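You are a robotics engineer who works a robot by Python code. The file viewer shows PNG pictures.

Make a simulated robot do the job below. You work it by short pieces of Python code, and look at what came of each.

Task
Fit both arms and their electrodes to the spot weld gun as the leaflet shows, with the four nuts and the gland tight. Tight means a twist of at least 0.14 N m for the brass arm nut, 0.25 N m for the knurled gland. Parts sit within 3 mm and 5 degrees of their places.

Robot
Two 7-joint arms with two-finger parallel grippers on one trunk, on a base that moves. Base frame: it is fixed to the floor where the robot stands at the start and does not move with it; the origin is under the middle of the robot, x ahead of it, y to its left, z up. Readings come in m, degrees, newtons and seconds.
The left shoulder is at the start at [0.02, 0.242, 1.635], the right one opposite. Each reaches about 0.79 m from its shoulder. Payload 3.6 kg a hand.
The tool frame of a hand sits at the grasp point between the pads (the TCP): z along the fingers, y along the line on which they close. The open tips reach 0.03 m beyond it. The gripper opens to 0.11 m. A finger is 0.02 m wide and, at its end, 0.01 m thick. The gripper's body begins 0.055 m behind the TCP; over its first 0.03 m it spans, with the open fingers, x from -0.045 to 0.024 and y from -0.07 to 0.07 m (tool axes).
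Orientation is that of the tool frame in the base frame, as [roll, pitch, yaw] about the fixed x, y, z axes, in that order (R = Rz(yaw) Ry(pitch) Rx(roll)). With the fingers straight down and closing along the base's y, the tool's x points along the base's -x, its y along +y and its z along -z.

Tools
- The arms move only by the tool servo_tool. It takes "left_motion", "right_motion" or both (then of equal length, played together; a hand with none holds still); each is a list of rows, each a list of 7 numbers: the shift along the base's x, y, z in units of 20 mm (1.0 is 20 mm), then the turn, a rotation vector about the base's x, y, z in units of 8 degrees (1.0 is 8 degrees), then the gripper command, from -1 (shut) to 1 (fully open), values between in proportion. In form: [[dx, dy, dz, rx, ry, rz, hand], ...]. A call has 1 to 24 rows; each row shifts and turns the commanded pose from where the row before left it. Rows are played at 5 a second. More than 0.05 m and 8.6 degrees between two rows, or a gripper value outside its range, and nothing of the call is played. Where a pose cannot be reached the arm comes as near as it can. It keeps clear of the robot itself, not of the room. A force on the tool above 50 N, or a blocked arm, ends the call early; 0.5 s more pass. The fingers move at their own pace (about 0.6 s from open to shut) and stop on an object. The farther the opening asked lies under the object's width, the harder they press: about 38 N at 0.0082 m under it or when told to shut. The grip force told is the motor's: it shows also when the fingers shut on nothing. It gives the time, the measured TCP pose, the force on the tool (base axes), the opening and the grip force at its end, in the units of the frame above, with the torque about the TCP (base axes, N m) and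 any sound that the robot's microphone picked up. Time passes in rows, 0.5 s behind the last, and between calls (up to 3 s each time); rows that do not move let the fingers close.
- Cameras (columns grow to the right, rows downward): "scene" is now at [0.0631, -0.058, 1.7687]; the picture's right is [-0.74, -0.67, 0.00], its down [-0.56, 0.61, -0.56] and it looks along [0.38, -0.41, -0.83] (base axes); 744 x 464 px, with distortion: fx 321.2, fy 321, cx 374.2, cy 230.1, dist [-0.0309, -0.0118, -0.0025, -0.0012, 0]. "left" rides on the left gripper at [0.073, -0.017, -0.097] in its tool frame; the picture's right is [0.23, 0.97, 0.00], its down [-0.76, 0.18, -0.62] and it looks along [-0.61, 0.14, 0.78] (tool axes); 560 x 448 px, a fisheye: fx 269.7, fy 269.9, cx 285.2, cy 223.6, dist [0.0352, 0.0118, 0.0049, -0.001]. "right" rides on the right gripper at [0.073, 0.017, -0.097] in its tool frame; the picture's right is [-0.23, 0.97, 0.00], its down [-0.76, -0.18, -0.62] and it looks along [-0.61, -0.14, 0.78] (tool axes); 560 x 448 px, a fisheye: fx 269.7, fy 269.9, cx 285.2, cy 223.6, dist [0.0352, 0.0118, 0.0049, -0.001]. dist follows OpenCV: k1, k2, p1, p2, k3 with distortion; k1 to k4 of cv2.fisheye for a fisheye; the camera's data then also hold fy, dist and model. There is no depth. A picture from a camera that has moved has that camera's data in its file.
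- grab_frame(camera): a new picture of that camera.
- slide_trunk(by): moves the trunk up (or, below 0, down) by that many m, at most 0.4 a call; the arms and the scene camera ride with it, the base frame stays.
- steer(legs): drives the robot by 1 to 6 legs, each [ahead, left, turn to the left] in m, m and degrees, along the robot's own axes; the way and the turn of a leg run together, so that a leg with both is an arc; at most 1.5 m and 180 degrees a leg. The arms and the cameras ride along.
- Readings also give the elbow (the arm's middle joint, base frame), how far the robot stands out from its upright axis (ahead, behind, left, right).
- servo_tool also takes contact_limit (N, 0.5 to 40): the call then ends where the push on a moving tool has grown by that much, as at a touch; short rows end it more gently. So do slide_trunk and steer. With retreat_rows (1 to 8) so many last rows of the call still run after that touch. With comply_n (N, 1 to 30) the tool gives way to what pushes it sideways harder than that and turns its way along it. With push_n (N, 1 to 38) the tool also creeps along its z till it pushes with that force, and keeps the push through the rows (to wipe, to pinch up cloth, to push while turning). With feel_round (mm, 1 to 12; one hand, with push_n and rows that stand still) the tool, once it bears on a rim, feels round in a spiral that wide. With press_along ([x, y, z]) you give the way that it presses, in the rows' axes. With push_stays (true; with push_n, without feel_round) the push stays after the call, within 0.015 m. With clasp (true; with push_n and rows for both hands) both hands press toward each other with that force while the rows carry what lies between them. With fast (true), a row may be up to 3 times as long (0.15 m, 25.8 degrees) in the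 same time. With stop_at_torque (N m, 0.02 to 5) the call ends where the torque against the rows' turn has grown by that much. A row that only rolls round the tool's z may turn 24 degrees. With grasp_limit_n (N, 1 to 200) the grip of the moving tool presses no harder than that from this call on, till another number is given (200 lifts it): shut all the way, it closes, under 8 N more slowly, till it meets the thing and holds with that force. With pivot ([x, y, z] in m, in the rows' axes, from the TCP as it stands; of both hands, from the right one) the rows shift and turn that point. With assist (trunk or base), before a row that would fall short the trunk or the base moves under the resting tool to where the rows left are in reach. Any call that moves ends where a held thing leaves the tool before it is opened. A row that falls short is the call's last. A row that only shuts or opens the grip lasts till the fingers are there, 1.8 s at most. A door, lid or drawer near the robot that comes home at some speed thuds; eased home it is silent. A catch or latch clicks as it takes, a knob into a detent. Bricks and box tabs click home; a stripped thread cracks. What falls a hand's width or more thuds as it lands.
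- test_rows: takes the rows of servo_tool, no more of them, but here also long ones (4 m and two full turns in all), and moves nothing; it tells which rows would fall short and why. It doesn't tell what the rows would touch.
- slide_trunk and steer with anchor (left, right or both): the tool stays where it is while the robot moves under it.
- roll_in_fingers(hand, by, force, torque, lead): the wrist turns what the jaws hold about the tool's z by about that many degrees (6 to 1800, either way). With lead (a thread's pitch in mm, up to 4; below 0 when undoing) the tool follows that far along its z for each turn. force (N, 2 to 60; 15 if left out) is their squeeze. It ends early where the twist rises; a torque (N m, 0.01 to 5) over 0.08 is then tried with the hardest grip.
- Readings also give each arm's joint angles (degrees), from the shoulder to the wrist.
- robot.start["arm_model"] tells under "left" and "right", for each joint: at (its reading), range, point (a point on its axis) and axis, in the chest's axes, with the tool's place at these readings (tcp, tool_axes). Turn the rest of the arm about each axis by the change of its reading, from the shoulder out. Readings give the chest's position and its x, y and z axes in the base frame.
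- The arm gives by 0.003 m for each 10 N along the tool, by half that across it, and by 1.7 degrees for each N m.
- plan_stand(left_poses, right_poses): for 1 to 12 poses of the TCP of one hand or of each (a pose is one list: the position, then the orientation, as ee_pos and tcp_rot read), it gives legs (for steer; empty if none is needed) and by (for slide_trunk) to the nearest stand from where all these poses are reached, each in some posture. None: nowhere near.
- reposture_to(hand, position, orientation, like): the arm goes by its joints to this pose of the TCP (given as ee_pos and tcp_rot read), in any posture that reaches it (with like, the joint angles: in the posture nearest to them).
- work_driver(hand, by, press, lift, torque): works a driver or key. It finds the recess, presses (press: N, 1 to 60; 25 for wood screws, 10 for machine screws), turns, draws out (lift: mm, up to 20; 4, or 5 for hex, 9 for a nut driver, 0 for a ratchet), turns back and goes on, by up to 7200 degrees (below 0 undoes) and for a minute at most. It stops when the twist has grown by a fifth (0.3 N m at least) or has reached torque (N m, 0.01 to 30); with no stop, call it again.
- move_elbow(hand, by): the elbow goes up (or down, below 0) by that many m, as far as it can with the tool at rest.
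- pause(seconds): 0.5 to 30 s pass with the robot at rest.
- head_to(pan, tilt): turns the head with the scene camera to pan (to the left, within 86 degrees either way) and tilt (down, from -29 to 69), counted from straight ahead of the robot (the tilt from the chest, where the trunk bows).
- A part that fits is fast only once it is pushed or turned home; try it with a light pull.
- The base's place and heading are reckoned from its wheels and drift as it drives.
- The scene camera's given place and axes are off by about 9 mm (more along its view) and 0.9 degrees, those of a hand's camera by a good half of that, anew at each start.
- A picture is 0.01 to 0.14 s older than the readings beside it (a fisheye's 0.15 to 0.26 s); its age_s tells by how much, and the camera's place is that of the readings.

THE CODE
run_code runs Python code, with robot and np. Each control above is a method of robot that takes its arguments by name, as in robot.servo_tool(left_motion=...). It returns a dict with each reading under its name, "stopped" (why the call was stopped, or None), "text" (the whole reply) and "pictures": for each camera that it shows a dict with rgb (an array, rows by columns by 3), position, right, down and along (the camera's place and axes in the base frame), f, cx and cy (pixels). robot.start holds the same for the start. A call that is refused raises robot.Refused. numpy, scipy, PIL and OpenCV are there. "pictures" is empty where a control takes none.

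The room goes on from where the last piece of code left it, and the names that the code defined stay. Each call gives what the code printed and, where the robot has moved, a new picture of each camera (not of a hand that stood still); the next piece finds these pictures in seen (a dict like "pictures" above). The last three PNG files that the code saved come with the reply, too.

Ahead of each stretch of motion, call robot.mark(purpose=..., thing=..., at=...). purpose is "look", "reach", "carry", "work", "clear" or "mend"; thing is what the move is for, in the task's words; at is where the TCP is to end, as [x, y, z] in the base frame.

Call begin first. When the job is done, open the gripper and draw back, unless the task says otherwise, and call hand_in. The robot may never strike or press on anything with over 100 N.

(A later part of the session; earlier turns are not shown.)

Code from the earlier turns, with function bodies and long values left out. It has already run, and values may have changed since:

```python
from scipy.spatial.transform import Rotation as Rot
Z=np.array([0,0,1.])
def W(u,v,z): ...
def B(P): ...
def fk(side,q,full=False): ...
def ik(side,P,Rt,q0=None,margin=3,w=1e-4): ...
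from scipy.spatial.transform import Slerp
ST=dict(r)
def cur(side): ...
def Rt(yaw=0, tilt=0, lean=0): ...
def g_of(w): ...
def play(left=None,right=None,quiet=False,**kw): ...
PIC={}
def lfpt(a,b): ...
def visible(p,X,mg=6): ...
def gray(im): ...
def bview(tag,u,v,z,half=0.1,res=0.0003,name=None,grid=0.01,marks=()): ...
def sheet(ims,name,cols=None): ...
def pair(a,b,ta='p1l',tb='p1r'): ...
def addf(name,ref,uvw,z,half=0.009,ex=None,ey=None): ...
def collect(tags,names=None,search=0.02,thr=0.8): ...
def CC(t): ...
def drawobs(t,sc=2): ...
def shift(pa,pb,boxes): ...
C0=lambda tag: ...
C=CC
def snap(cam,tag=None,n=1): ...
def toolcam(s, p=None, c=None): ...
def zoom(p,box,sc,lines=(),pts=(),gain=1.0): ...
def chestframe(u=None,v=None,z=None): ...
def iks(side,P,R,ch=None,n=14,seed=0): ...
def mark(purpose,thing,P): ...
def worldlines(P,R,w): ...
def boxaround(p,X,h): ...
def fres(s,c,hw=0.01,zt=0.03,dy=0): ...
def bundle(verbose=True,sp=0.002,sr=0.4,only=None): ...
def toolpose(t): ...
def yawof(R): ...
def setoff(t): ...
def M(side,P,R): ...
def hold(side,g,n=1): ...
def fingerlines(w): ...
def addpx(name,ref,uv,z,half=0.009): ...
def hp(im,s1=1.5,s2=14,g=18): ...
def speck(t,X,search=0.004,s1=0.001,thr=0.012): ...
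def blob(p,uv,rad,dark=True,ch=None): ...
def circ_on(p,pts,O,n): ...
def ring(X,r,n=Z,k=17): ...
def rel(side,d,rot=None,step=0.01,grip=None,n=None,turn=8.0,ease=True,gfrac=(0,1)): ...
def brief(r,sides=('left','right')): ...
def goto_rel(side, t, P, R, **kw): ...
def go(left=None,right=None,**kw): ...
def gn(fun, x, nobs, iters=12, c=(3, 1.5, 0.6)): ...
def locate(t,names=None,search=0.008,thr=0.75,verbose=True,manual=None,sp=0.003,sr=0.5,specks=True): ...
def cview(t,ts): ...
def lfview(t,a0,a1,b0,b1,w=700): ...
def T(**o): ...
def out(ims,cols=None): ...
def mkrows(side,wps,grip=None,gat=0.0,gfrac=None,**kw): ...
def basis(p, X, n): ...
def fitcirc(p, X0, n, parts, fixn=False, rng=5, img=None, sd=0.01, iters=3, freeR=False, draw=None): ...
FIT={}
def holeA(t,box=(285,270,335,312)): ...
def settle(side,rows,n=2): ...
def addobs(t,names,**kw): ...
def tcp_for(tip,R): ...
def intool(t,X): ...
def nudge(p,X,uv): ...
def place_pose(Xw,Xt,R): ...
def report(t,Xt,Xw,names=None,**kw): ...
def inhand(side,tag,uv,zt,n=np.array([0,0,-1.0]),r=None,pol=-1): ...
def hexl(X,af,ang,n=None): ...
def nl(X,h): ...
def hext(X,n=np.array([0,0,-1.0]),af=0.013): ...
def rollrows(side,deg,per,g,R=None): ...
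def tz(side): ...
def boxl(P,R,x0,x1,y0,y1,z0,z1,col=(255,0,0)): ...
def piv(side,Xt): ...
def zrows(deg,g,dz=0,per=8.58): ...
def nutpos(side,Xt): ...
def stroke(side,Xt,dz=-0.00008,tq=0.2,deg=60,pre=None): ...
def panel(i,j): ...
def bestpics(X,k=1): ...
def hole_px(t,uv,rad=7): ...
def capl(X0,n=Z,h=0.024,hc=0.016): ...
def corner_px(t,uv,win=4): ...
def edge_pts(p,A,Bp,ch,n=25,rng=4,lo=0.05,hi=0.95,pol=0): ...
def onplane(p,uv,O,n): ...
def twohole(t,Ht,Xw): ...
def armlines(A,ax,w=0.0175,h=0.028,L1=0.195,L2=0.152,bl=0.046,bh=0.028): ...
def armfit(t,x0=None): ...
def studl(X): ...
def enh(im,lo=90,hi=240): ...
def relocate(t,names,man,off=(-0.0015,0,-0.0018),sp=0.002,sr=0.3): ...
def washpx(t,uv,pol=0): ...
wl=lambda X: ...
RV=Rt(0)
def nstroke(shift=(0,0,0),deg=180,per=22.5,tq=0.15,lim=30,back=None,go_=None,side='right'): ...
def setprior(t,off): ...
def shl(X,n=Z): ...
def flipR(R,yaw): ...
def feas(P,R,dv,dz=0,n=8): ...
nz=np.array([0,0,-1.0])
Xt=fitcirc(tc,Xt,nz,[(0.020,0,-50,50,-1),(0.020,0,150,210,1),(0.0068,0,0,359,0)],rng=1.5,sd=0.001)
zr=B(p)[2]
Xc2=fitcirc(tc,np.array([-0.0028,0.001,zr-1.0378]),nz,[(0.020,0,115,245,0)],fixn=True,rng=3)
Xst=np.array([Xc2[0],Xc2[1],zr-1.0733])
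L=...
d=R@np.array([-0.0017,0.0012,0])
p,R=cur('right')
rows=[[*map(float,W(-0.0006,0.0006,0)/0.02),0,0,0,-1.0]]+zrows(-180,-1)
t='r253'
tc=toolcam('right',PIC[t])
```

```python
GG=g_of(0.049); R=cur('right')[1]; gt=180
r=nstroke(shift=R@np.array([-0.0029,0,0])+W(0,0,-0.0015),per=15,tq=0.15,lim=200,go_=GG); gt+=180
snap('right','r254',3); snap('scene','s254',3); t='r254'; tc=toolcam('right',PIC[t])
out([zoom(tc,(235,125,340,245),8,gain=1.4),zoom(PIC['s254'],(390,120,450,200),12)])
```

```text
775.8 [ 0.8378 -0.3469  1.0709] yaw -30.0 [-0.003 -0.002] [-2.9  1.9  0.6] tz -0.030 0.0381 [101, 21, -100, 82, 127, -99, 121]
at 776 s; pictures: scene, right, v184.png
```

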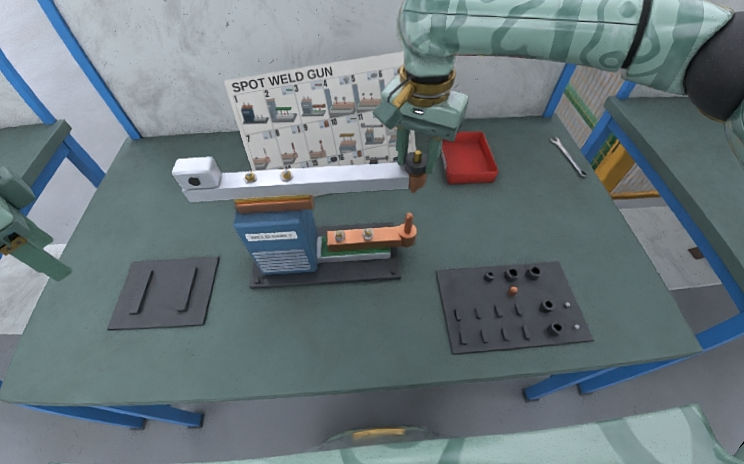

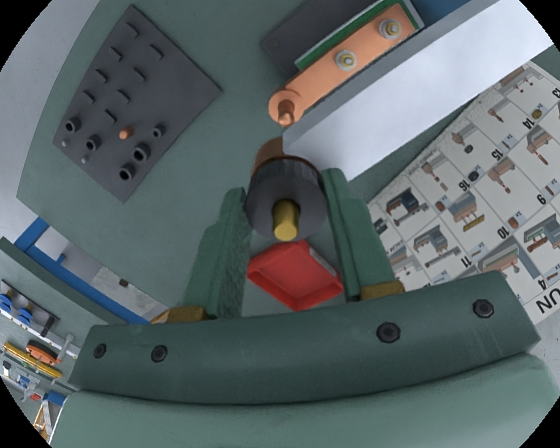

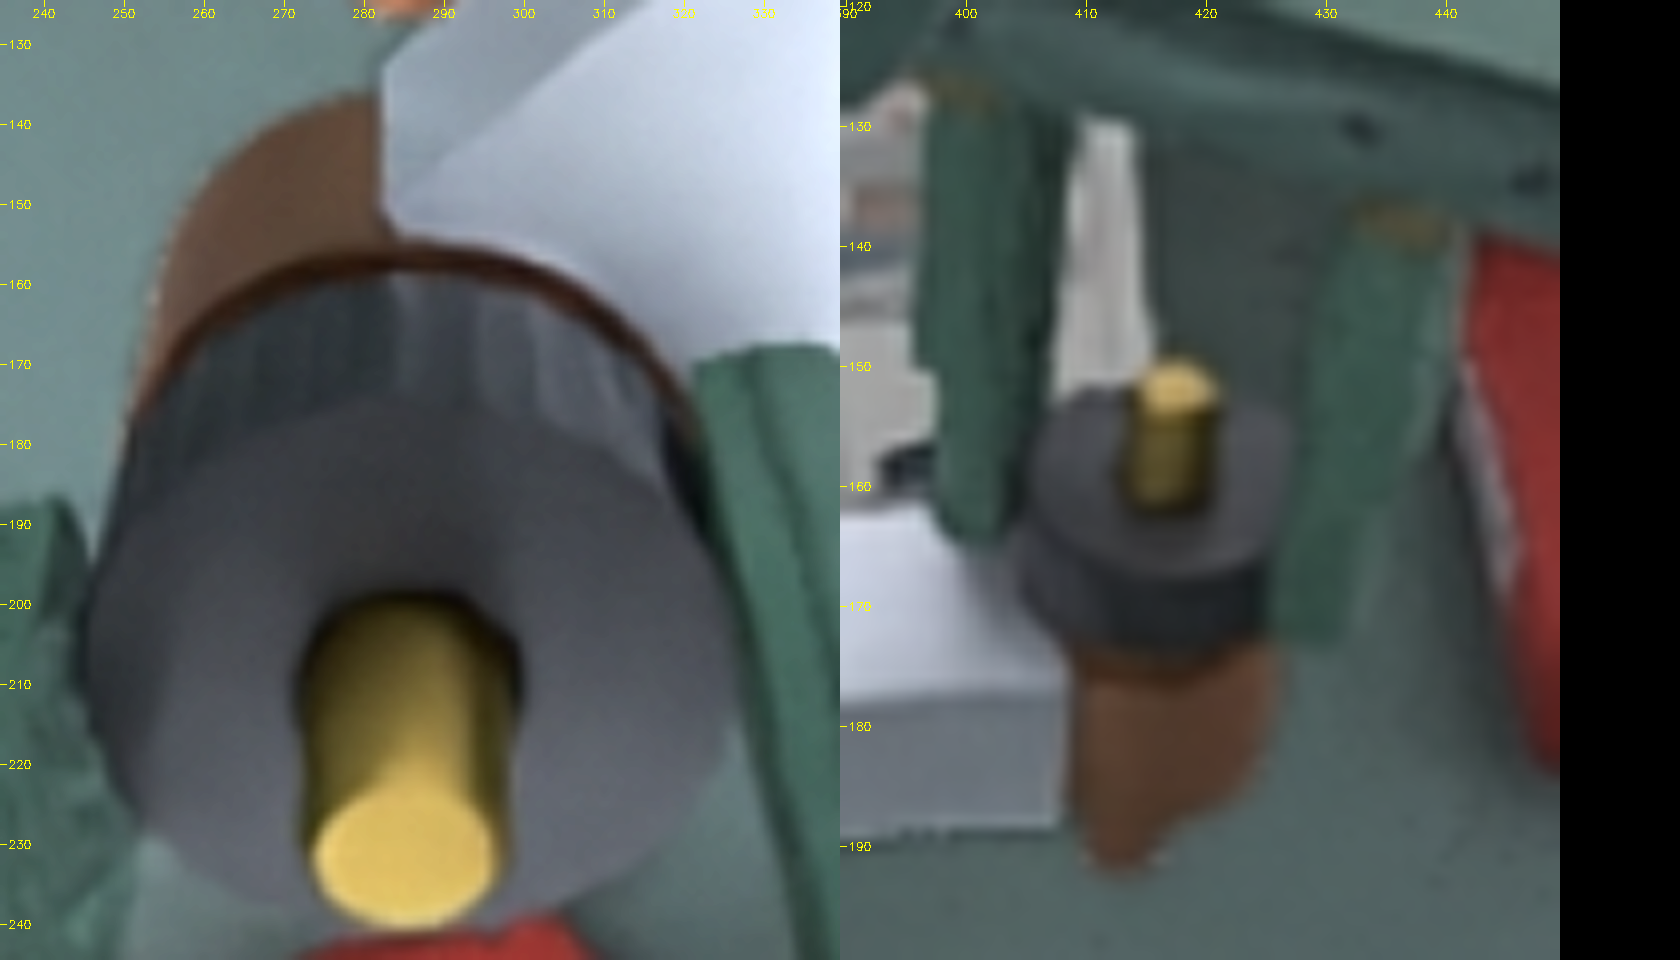

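```python
for i in range(4):
    r=nstroke(shift=W(-0.0004,0.0003,0) if i==0 else (0,0,0),per=12,tq=0.15,lim=200,go_=GG); gt+=180
    snap('right','r255_%d'%i,2)
    if r['stopped'] or abs(tz('right'))>0.1: break
print(gt); snap('scene','s255',3)
out([zoom(PIC['r255_%d'%k],(235,125,340,245),6,gain=1.4) for k in range(i+1)]+[zoom(PIC['s255'],(390,120,450,200),9)])
```

```text
782.6 [ 0.8395 -0.3488  1.0713] yaw -30.1 [0.004 0.004] [ 1.3 -1.   1.7] tz -0.000 0.0381 [101, 22, -100, 82, 127, -99, 121]  
789.6 [ 0.8379 -0.3465  1.0712] yaw -29.9 [0.005 0.001] [ 1.6 -0.8  0.1] tz 0.060 0.0381 [101, 22, -101, 83, 127, -99, 121]  
796.4 [ 0.8385 -0.3466  1.0706] yaw -30.1 [ 0.002 -0.001] [-1.6  1.3  0. ] tz -0.020 0.0381 [100, 22, -100, 83, 127, -100, 121]  
803.4 [ 0.8383 -0.3467  1.0704] yaw -30.0 [0.001 0.002] [ 0.   0.2 -2.3] tz -0.000 0.0381 [101, 22, -101, 83, 127, -99, 121]  
1080
at 803 s; pictures: scene, v185.png
```

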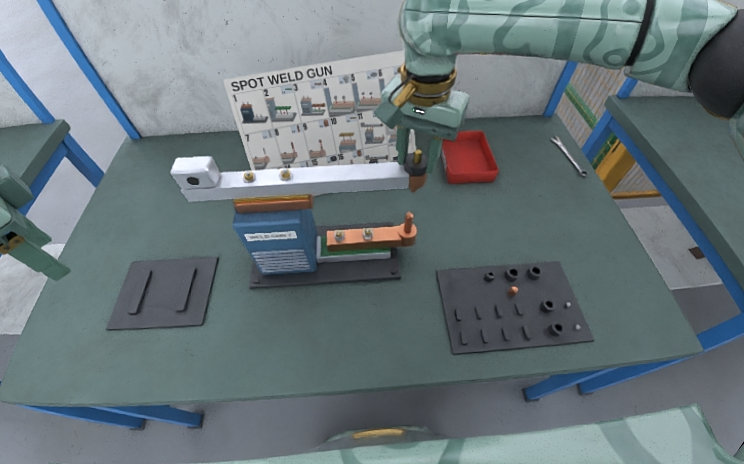

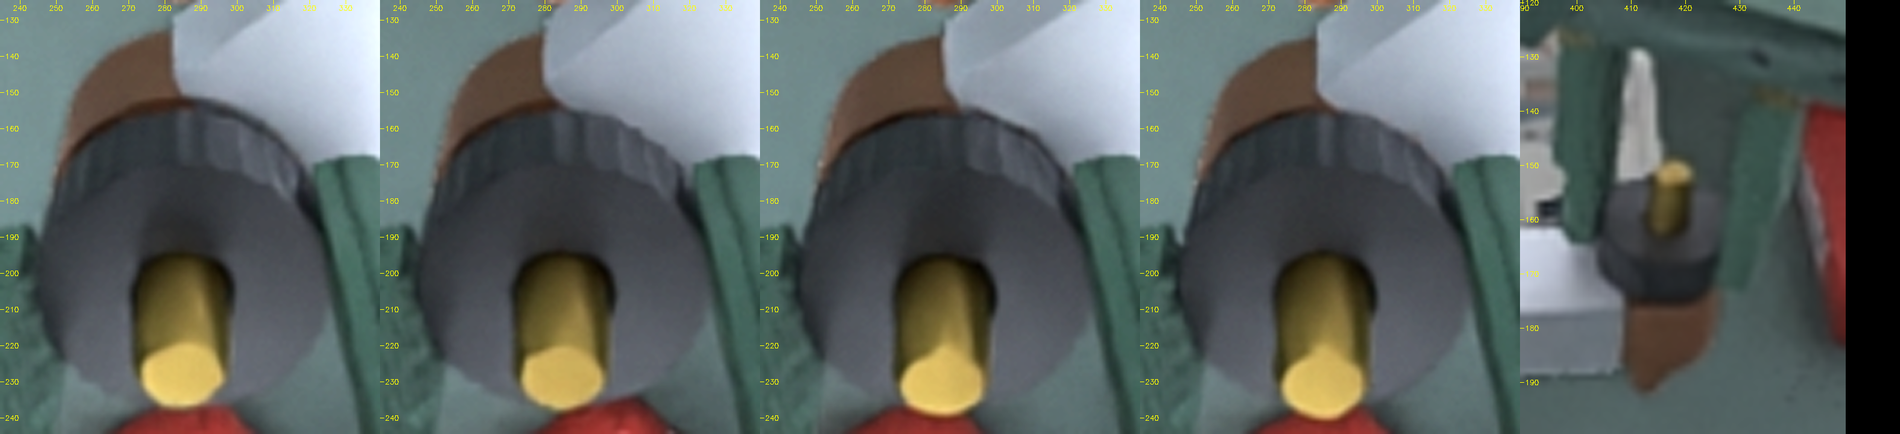

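```python
for i in range(3):
    r=nstroke(per=8,tq=0.15,lim=200,go_=GG); gt+=180
    if r['stopped'] or abs(tz('right'))>0.1: break
print(gt); snap('right','r256',2); snap('scene','s256',3)
out([zoom(PIC['r256'],(235,125,340,245),8,gain=1.4),zoom(PIC['s256'],(390,120,450,200),12)])
```

```text
809.2 [ 0.8386 -0.3459  1.0716] yaw 79.5 [0.    0.002] [ 1.9  2.9 -0.2] tz 0.170 0.0381 [88, 22, -80, 82, 122, -118, 21] stopped in row 11 (right hand): the torque grew by the amount asked; the command 
1260
at 809 s; pictures: scene, right, v186.png
```

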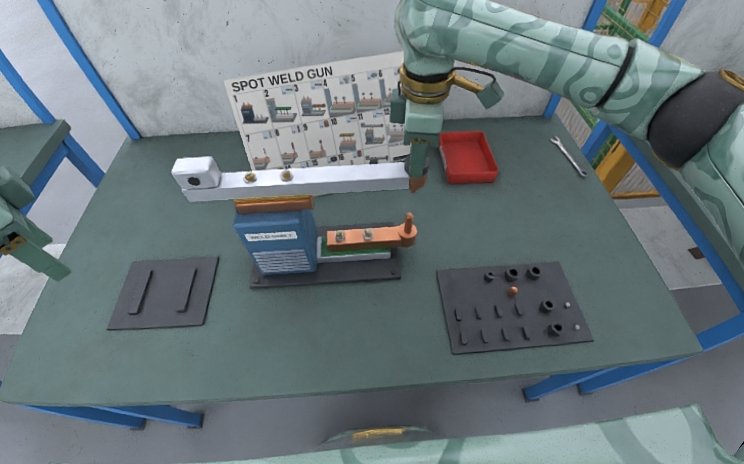

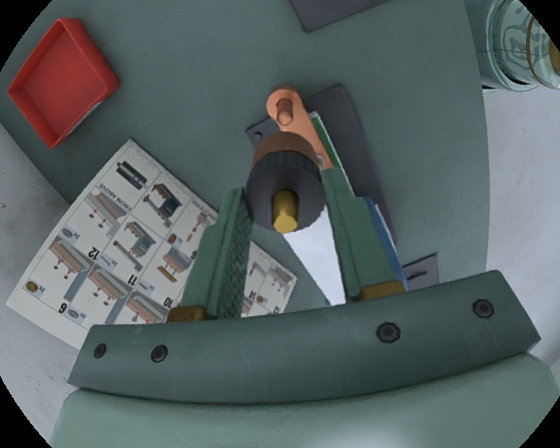

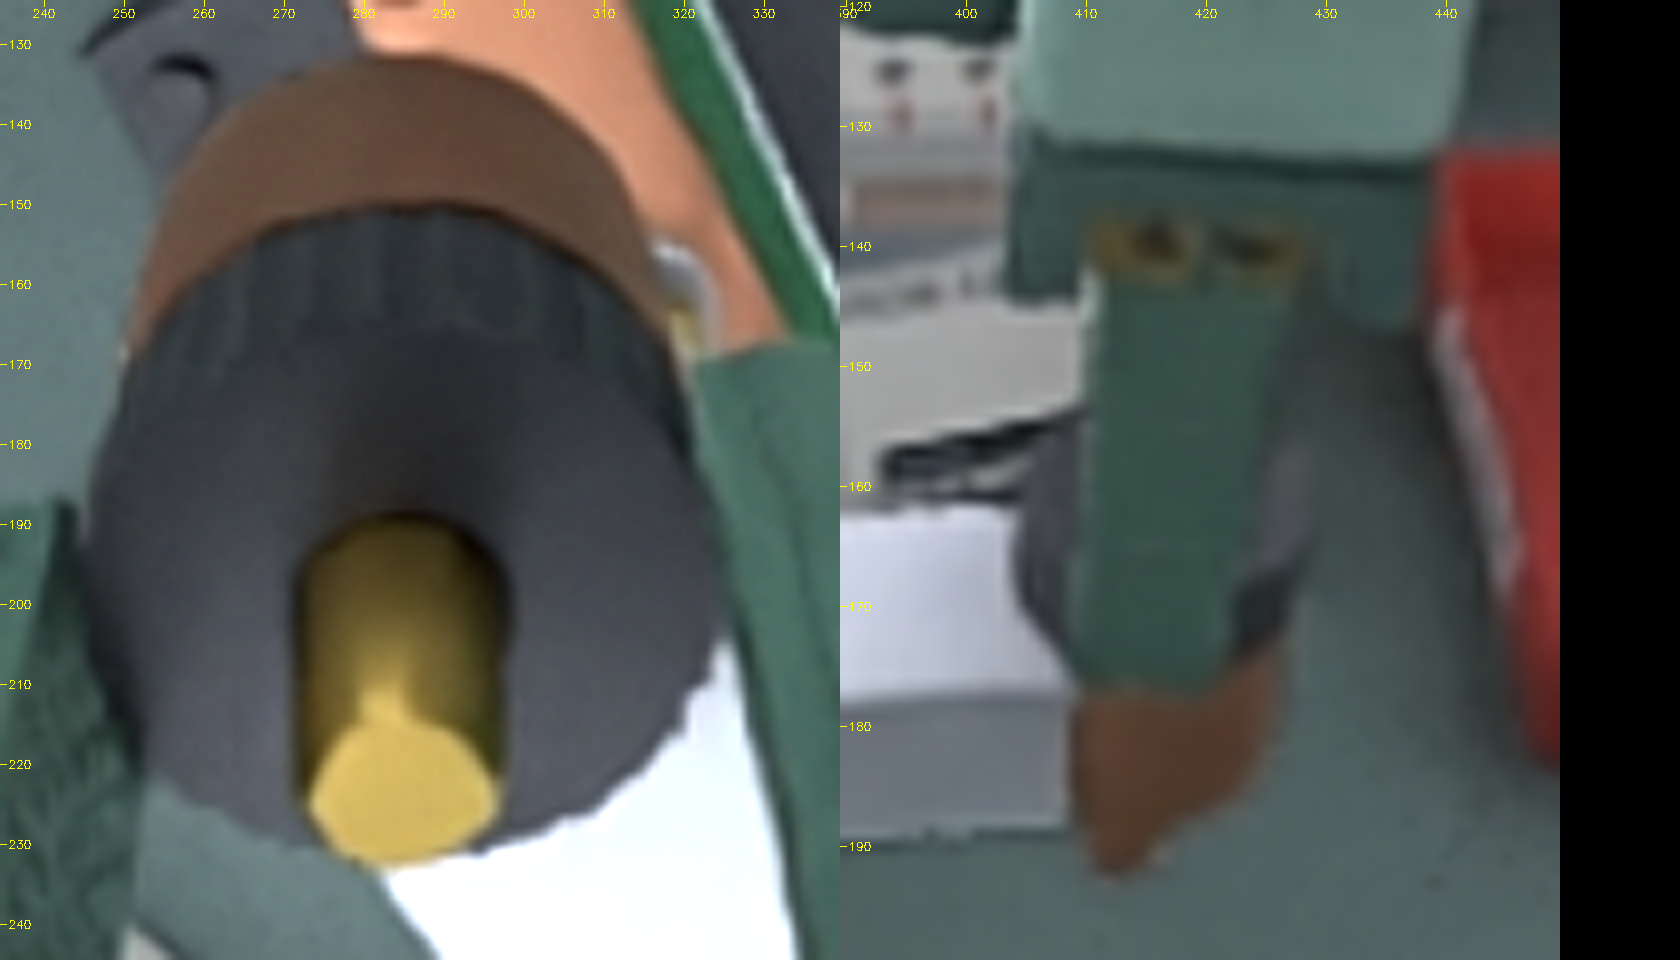

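```python
for i in range(6):
    r=play(right=rollrows('right',7.0 if i==0 else 4.0,1.75 if i==0 else 1.35,-1,RV),stop_at_torque=1.0,grasp_limit_n=200,quiet=True)
    print('yaw',round(yawof(cur('right')[1]),1),'tz',round(tz('right'),3),ST['right_grip_width'],ST['right_gripper_force'],B(ST['right_force']).round(1),r['stopped'],r.get('heard',''))
    if tz('right')<-0.40 or r['stopped']: break
snap('right','r257',2)
out([zoom(PIC[k],(235,125,340,245),8,gain=1.6) for k in ('r256','r257')])
```

```text
yaw 73.8 tz -0.35 0.0381 37.3 [1.1 2.2 0.4] None 
yaw 70.1 tz -0.47 0.0381 37.8 [ 1.5  1.6 -0.3] None
at 811 s; pictures: scene, right, v187.png
```

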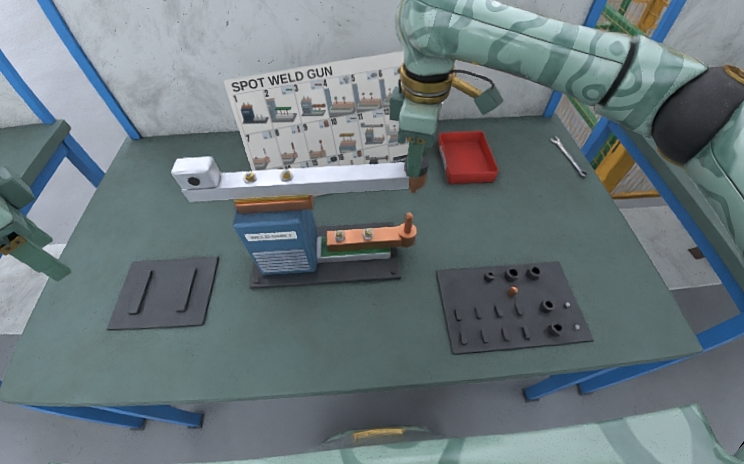

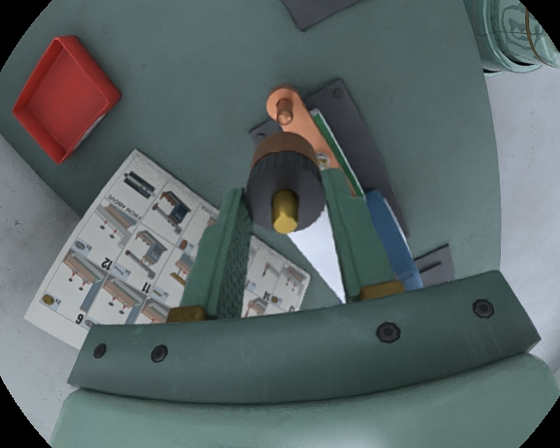

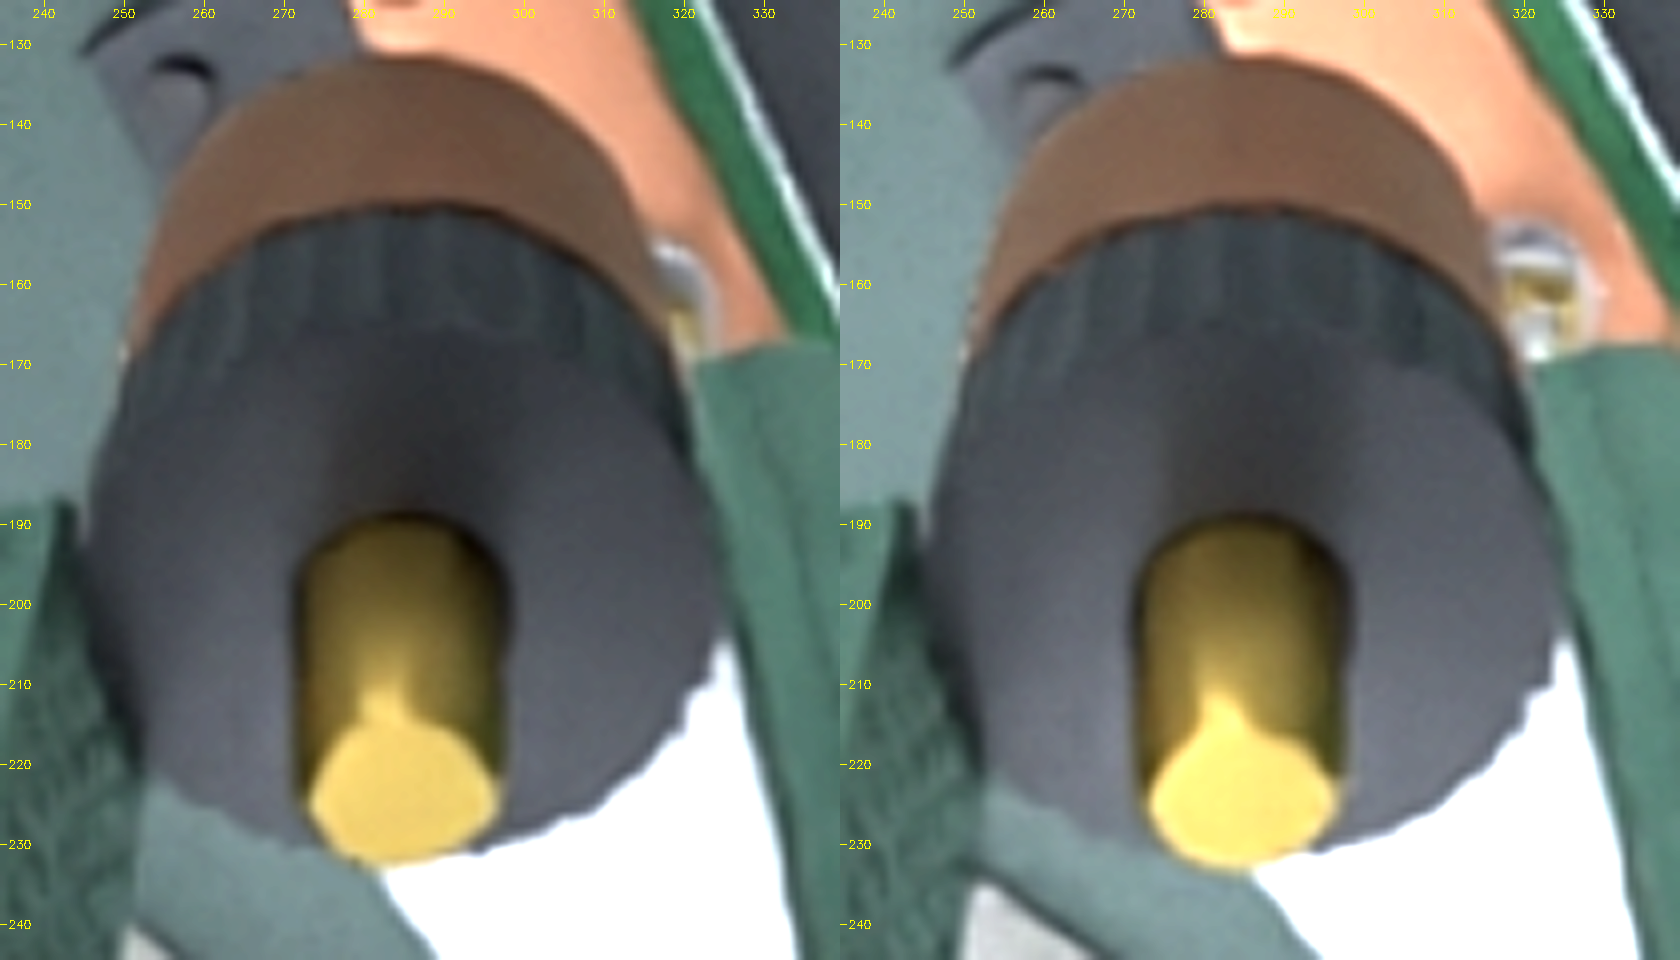

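```python
THC=62; Xc=np.array([0,0,0.023])
CAPP=W(0.7072,-0.555,0.8045)
def simpath(wps,q0=None,n=8,verbose=True):
    c,Rch=chestframe(); q=np.array(ST['right_joint angles'],float) if q0 is None else np.array(q0,float)
    p0,R0=fk('right',q); p0=c+Rch@p0; R0=Rch@R0
    for P1,R1 in wps:
        sl=Slerp([0,1],Rot.from_matrix(np.array([R0,R1])))
        for a in np.linspace(0,1,n+1)[1:]:
            P=p0+(P1-p0)*a; R=sl(a).as_matrix(); q,e=ik('right',Rch.T@(P-c),Rch.T@R,q,w=1e-3)
            _,_,pt,_=fk('right',q,True); pt=c+pt@Rch.T
            if verbose and (a==1 or abs(a-0.5)<1e-6 or e>0.001): print(q.round(0).astype(int).tolist(),'e%.4f'%e,'tcp',B(P).round(3),'wr',B(pt[5]).round(3),'el',B(pt[3]).round(2))
        p0,R0=P1,R1
    return q
def Rflip(yaw,a,th=THC):
    # a: 0 = picking pose, 180 = turned over; turn about the horizontal heading
    h=W(np.cos(np.radians(yaw)),np.sin(np.radians(yaw)),0); return Rot.from_rotvec(h*np.radians(a)).as_matrix()@Rt(yaw,th)
for ywp in (0,15):
    print('== pick yaw',ywp)
    Rp=Rt(ywp,THC); Pp=CAPP-Rp@Xc
    q=simpath([(W(0.8386,-0.346,1.115),Rt(70)),(W(0.75,-0.50,1.05),Rt(35,15)),(Pp+Z*0.06-Rp[:,2]*0.02,Rp),(Pp,Rp)])
    for sg in (1,-1):
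        print(' flip',sg)
        Rf=Rflip(10,180); Pf=W(0.838,-0.346,0.9575)-Rf@Xc
        simpath([(Pp+Z*0.10,Rp),(W(0.72,-0.50,0.97),Rflip(ywp,sg*60)),(W(0.74,-0.43,0.99),Rflip(5,sg*120)),(Pf-W(0.06,0.01,-0.01),Rf),(Pf,Rf)],q0=q)
```

```text
== pick yaw 0
[91, 22, -82, 82, 126, -118, 30] e0.0000 tcp [ 0.838 -0.346  1.093] wr [ 0.838 -0.346  1.284] el [ 0.67 -0.58  1.26]
[94, 22, -82, 82, 129, -120, 32] e0.0000 tcp [ 0.839 -0.346  1.115] wr [ 0.839 -0.346  1.305] el [ 0.67 -0.58  1.27]
[88, 42, -80, 106, 118, -108, 45] e0.0000 tcp [ 0.794 -0.423  1.082] wr [ 0.776 -0.44   1.271] el [ 0.62 -0.68  1.24]
[78, 63, -78, 122, 104, -93, 52] e0.0000 tcp [ 0.75 -0.5   1.05] wr [ 0.71  -0.528  1.234] el [ 0.54 -0.76  1.23]
[53, 76, -82, 137, 40, -64, 79] e0.0000 tcp [ 0.71  -0.528  0.967] wr [ 0.594 -0.554  1.116] el [ 0.45 -0.79  1.2 ]
[25, 70, -85, 125, -23, -74, 133] e0.0000 tcp [ 0.669 -0.555  0.885] wr [ 0.501 -0.555  0.974] el [ 0.42 -0.78  1.14]
[24, 65, -86, 117, -26, -72, 135] e0.0000 tcp [ 0.678 -0.555  0.85 ] wr [ 0.51  -0.555  0.939] el [ 0.43 -0.77  1.12]
[24, 60, -87, 109, -30, -69, 138] e0.0000 tcp [ 0.687 -0.555  0.815] wr [ 0.519 -0.555  0.904] el [ 0.43 -0.75  1.1 ]
 flip 1
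[26, 66, -85, 120, -23, -71, 133] e0.0000 tcp [ 0.687 -0.555  0.865] wr [ 0.519 -0.555  0.954] el [ 0.43 -0.77  1.13]
[28, 72, -84, 130, -17, -73, 128] e0.0000 tcp [ 0.687 -0.555  0.915] wr [ 0.519 -0.555  1.004] el [ 0.43 -0.78  1.16]
[29, 75, -79, 130, -29, -54, 153] e0.0000 tcp [ 0.703 -0.528  0.943] wr [ 0.536 -0.572  1.02 ] el [ 0.42 -0.79  1.17]
[-10, 64, -31, 127, -46, -27, 169] e0.0000 tcp [ 0.72 -0.5   0.97] wr [ 0.552 -0.577  1.015] el [ 0.36 -0.77  1.12]
[-18, 35, -10, 120, -53, 7, 166] e0.0000 tcp [ 0.73  -0.465  0.98 ] wr [ 0.566 -0.561  0.982] el [ 0.3  -0.67  1.02]
[-15, 16, -7, 112, -45, 26, 163] e0.0000 tcp [ 0.74 -0.43  0.99] wr [ 0.58  -0.522  0.946] el [ 0.3  -0.58  0.98]
[-12, 1, -7, 100, -36, 39, 164] e0.0000 tcp [ 0.749 -0.395  0.973] wr [ 0.588 -0.461  0.898] el [ 0.31 -0.5   0.96]
[-9, -10, -8, 89, -26, 49, 169] e0.0000 tcp [ 0.758 -0.36   0.957] wr [ 0.593 -0.389  0.868] el [ 0.32 -0.44  0.96]
[-4, -11, -7, 82, -26, 49, 168] e0.0000 tcp [ 0.788 -0.355  0.952] wr [ 0.623 -0.384  0.863] el [ 0.36 -0.43  0.96]
[2, -12, -6, 75, -26, 51, 167] e0.0000 tcp [ 0.818 -0.35   0.947] wr [ 0.653 -0.379  0.858] el [ 0.39 -0.43  0.96]
 flip -1
[26, 66, -85, 120, -23, -71, 133] e0.0000 tcp [ 0.687 -0.555  0.865] wr [ 0.519 -0.555  0.954] el [ 0.43 -0.77  1.13]
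[28, 72, -84, 130, -17, -73, 128] e0.0000 tcp [ 0.687 -0.555  0.915] wr [ 0.519 -0.555  1.004] el [ 0.43 -0.78  1.16]
[31, 59, -82, 132, 1, -105, 102] e0.0000 tcp [ 0.703 -0.528  0.943] wr [ 0.536 -0.483  1.02 ] el [ 0.46 -0.75  1.11]
[33, 46, -81, 127, 6, -130, 82] e0.0000 tcp [ 0.72 -0.5   0.97] wr [ 0.552 -0.423  1.015] el [ 0.49 -0.7   1.06]
[38, 38, -90, 117, 2, -142, 65] e0.0000 tcp [ 0.73  -0.465  0.98 ] wr [ 0.559 -0.383  0.978] el [ 0.52 -0.66  1.05]
[46, 32, -103, 109, 0, -150, 48] e0.0000 tcp [ 0.74 -0.43  0.99] wr [ 0.566 -0.368  0.945] el [ 0.55 -0.64  1.06]
[55, 25, -119, 96, -1, -153, 34] e0.0000 tcp [ 0.749 -0.395  0.973] wr [ 0.578 -0.372  0.894] el [ 0.59 -0.6   1.07]
[64, 17, -137, 89, 3, -152, 16] e0.0000 tcp [ 0.758 -0.36   0.957] wr [ 0.593 -0.389  0.867] el [ 0.62 -0.57  1.09]
[66, 14, -138, 82, 4, -146, 17] e0.0000 tcp [ 0.788 -0.355  0.952] wr [ 0.623 -0.384  0.862] el [ 0.63 -0.55  1.1 ]
[67, 10, -140, 75, 5, -140, 18] e0.0000 tcp [ 0.818 -0.35   0.947] wr [ 0.653 -0.379  0.857] el [ 0.64 -0.53  1.1 ]
== pick yaw 15
[91, 22, -82, 82, 126, -118, 30] e0.0000 tcp [ 0.838 -0.346  1.093] wr [ 0.838 -0.346  1.284] el [ 0.67 -0.58  1.26]
[94, 22, -82, 82, 129, -120, 32] e0.0000 tcp [ 0.839 -0.346  1.115] wr [ 0.839 -0.346  1.305] el [ 0.67 -0.58  1.27]
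[88, 42, -80, 106, 118, -108, 45] e0.0000 tcp [ 0.794 -0.423  1.082] wr [ 0.776 -0.44   1.271] el [ 0.62 -0.68  1.24]
[78, 63, -78, 122, 104, -93, 52] e0.0000 tcp [ 0.75 -0.5   1.05] wr [ 0.71  -0.528  1.234] el [ 0.54 -0.76  1.23]
[53, 80, -81, 134, 43, -52, 64] e0.0000 tcp [ 0.71  -0.532  0.967] wr [ 0.601 -0.577  1.116] el [ 0.44 -0.8   1.22]
[23, 77, -82, 122, -42, -50, 132] e0.0000 tcp [ 0.671 -0.565  0.885] wr [ 0.508 -0.608  0.974] el [ 0.41 -0.79  1.17]
[22, 71, -83, 114, -46, -49, 134] e0.0000 tcp [ 0.679 -0.563  0.85 ] wr [ 0.517 -0.606  0.939] el [ 0.42 -0.78  1.15]
[22, 65, -83, 106, -50, -48, 138] e0.0000 tcp [ 0.688 -0.56   0.815] wr [ 0.525 -0.604  0.904] el [ 0.42 -0.77  1.12]
 flip 1
[24, 72, -82, 116, -42, -48, 131] e0.0000 tcp [ 0.688 -0.56   0.865] wr [ 0.525 -0.604  0.954] el [ 0.42 -0.78  1.15]
[27, 79, -81, 126, -34, -49, 125] e0.0000 tcp [ 0.688 -0.56   0.915] wr [ 0.525 -0.604  1.004] el [ 0.41 -0.8   1.19]
[27, 80, -75, 125, -51, -30, 159] e0.0000 tcp [ 0.704 -0.53   0.943] wr [ 0.553 -0.617  1.02 ] el [ 0.41 -0.8   1.2 ]
[-17, 57, -13, 120, -64, 8, 165] e0.0000 tcp [ 0.72 -0.5   0.97] wr [ 0.578 -0.618  1.015] el [ 0.33 -0.75  1.09]
[-16, 34, -8, 116, -54, 21, 161] e0.0000 tcp [ 0.73  -0.465  0.98 ] wr [ 0.58  -0.582  0.976] el [ 0.31 -0.67  1.02]
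[-15, 16, -7, 112, -45, 26, 163] e0.0000 tcp [ 0.74 -0.43  0.99] wr [ 0.58  -0.522  0.946] el [ 0.3  -0.58  0.98]
[-12, 1, -7, 100, -36, 39, 164] e0.0000 tcp [ 0.749 -0.395  0.973] wr [ 0.588 -0.461  0.898] el [ 0.31 -0.5   0.96]
[-9, -10, -8, 89, -26, 49, 169] e0.0000 tcp [ 0.758 -0.36   0.957] wr [ 0.593 -0.389  0.868] el [ 0.32 -0.44  0.96]
[-4, -11, -7, 82, -26, 49, 168] e0.0000 tcp [ 0.788 -0.355  0.952] wr [ 0.623 -0.384  0.863] el [ 0.36 -0.43  0.96]
[2, -12, -6, 75, -26, 51, 167] e0.0000 tcp [ 0.818 -0.35   0.947] wr [ 0.653 -0.379  0.858] el [ 0.39 -0.43  0.96]
 flip -1
[24, 72, -82, 116, -42, -48, 131] e0.0000 tcp [ 0.688 -0.56   0.865] wr [ 0.525 -0.604  0.954] el [ 0.42 -0.78  1.15]
[27, 79, -81, 126, -34, -49, 125] e0.0000 tcp [ 0.688 -0.56   0.915] wr [ 0.525 -0.604  1.004] el [ 0.41 -0.8   1.19]
[30, 69, -82, 132, -14, -79, 92] e0.0000 tcp [ 0.704 -0.53   0.943] wr [ 0.53 -0.53  1.02] el [ 0.44 -0.77  1.14]
[32, 56, -83, 131, -11, -103, 70] e0.0000 tcp [ 0.72 -0.5   0.97] wr [ 0.538 -0.469  1.015] el [ 0.47 -0.74  1.09]
[33, 42, -86, 121, -13, -124, 51] e0.0000 tcp [ 0.73  -0.465  0.98 ] wr [ 0.549 -0.406  0.984] el [ 0.49 -0.68  1.05]
[38, 33, -92, 109, -17, -135, 34] e0.0000 tcp [ 0.74 -0.43  0.99] wr [ 0.566 -0.368  0.945] el [ 0.52 -0.64  1.04]
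[47, 28, -108, 96, -21, -136, 18] e0.0000 tcp [ 0.749 -0.395  0.973] wr [ 0.578 -0.372  0.894] el [ 0.56 -0.62  1.05]
[57, 23, -125, 89, -21, -134, -2] e0.0000 tcp [ 0.758 -0.36   0.957] wr [ 0.593 -0.389  0.867] el [ 0.6  -0.59  1.07]
[58, 20, -125, 82, -20, -130, 0] e0.0000 tcp [ 0.788 -0.355  0.952] wr [ 0.623 -0.384  0.862] el [ 0.6  -0.58  1.08]
[59, 17, -125, 75, -20, -125, 2] e0.0000 tcp [ 0.818 -0.35   0.947] wr [ 0.653 -0.379  0.857] el [ 0.61 -0.56  1.08]
at 811 s; pictures: none, as the robot has not moved
```

```python
p,R=cur('right')
mark('clear','knurled gland',p+W(0,0,0.042))
r=play(right=hold('right',g_of(0.052),1),quiet=True)
r=go(right=rel('right',(0,0,0.044),step=0.018))
snap('right','r258',2)
YP=5; Rp=Rt(YP,THC); Pp=W(0.7072,-0.555,0.804)-Rp@Xc
Ph=Pp+Z*0.045-Rp[:,2]*0.015
mark('reach','electrode cap',Ph)
rows=mkrows('right',[(W(0.76,-0.48,1.07),Rt(38,14)),(W(0.69,-0.545,0.93),Rt(12,50)),(Ph,Rp)],step=0.03,grip=g_of(0.032),gat=0.25)
print(len(rows))
r=go(right=settle('right',rows))
snap('right','r259',3); snap('scene','s259',3); t='r259'
out([zoom(PIC['r258'],(230,110,340,210),8),zoom(PIC[t],(200,80,380,260),6)])
```

```text
right uvz [ 0.8377 -0.3472  1.1153] yaw 69.0 z_t [ 0.001  0.002 -1.   ] F [-0.4  0.3 -0.6] T [-0.01 -0.03  0.03] w 0.0523 gf 0.1 q [94, 22, -83, 82, 130, -120, 32] elb [ 0.67 -0.58  1.27]
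 t 813.5 stopped:  {'stops so far': '1, the hardest at 66 N'}
15
right uvz [ 0.6749 -0.5576  0.8674] yaw 5.3 z_t [ 0.88   0.081 -0.468] F [ 0.1  0.4 -0.5] T [0.02 0.03 0.03] w 0.0322 gf 0.2 q [21, 69, -82, 120, -31, -64, 131] elb [ 0.42 -0.78  1.14]
 t 817.2 stopped:  {'left_mean force': [0.12, -0.01, -0.1], 'right_mean force': [-0.21, -0.35, -0.14], 'stops so far': '1, the hardest at 66 N'}
at 817 s; pictures: scene, right, v188.png
```

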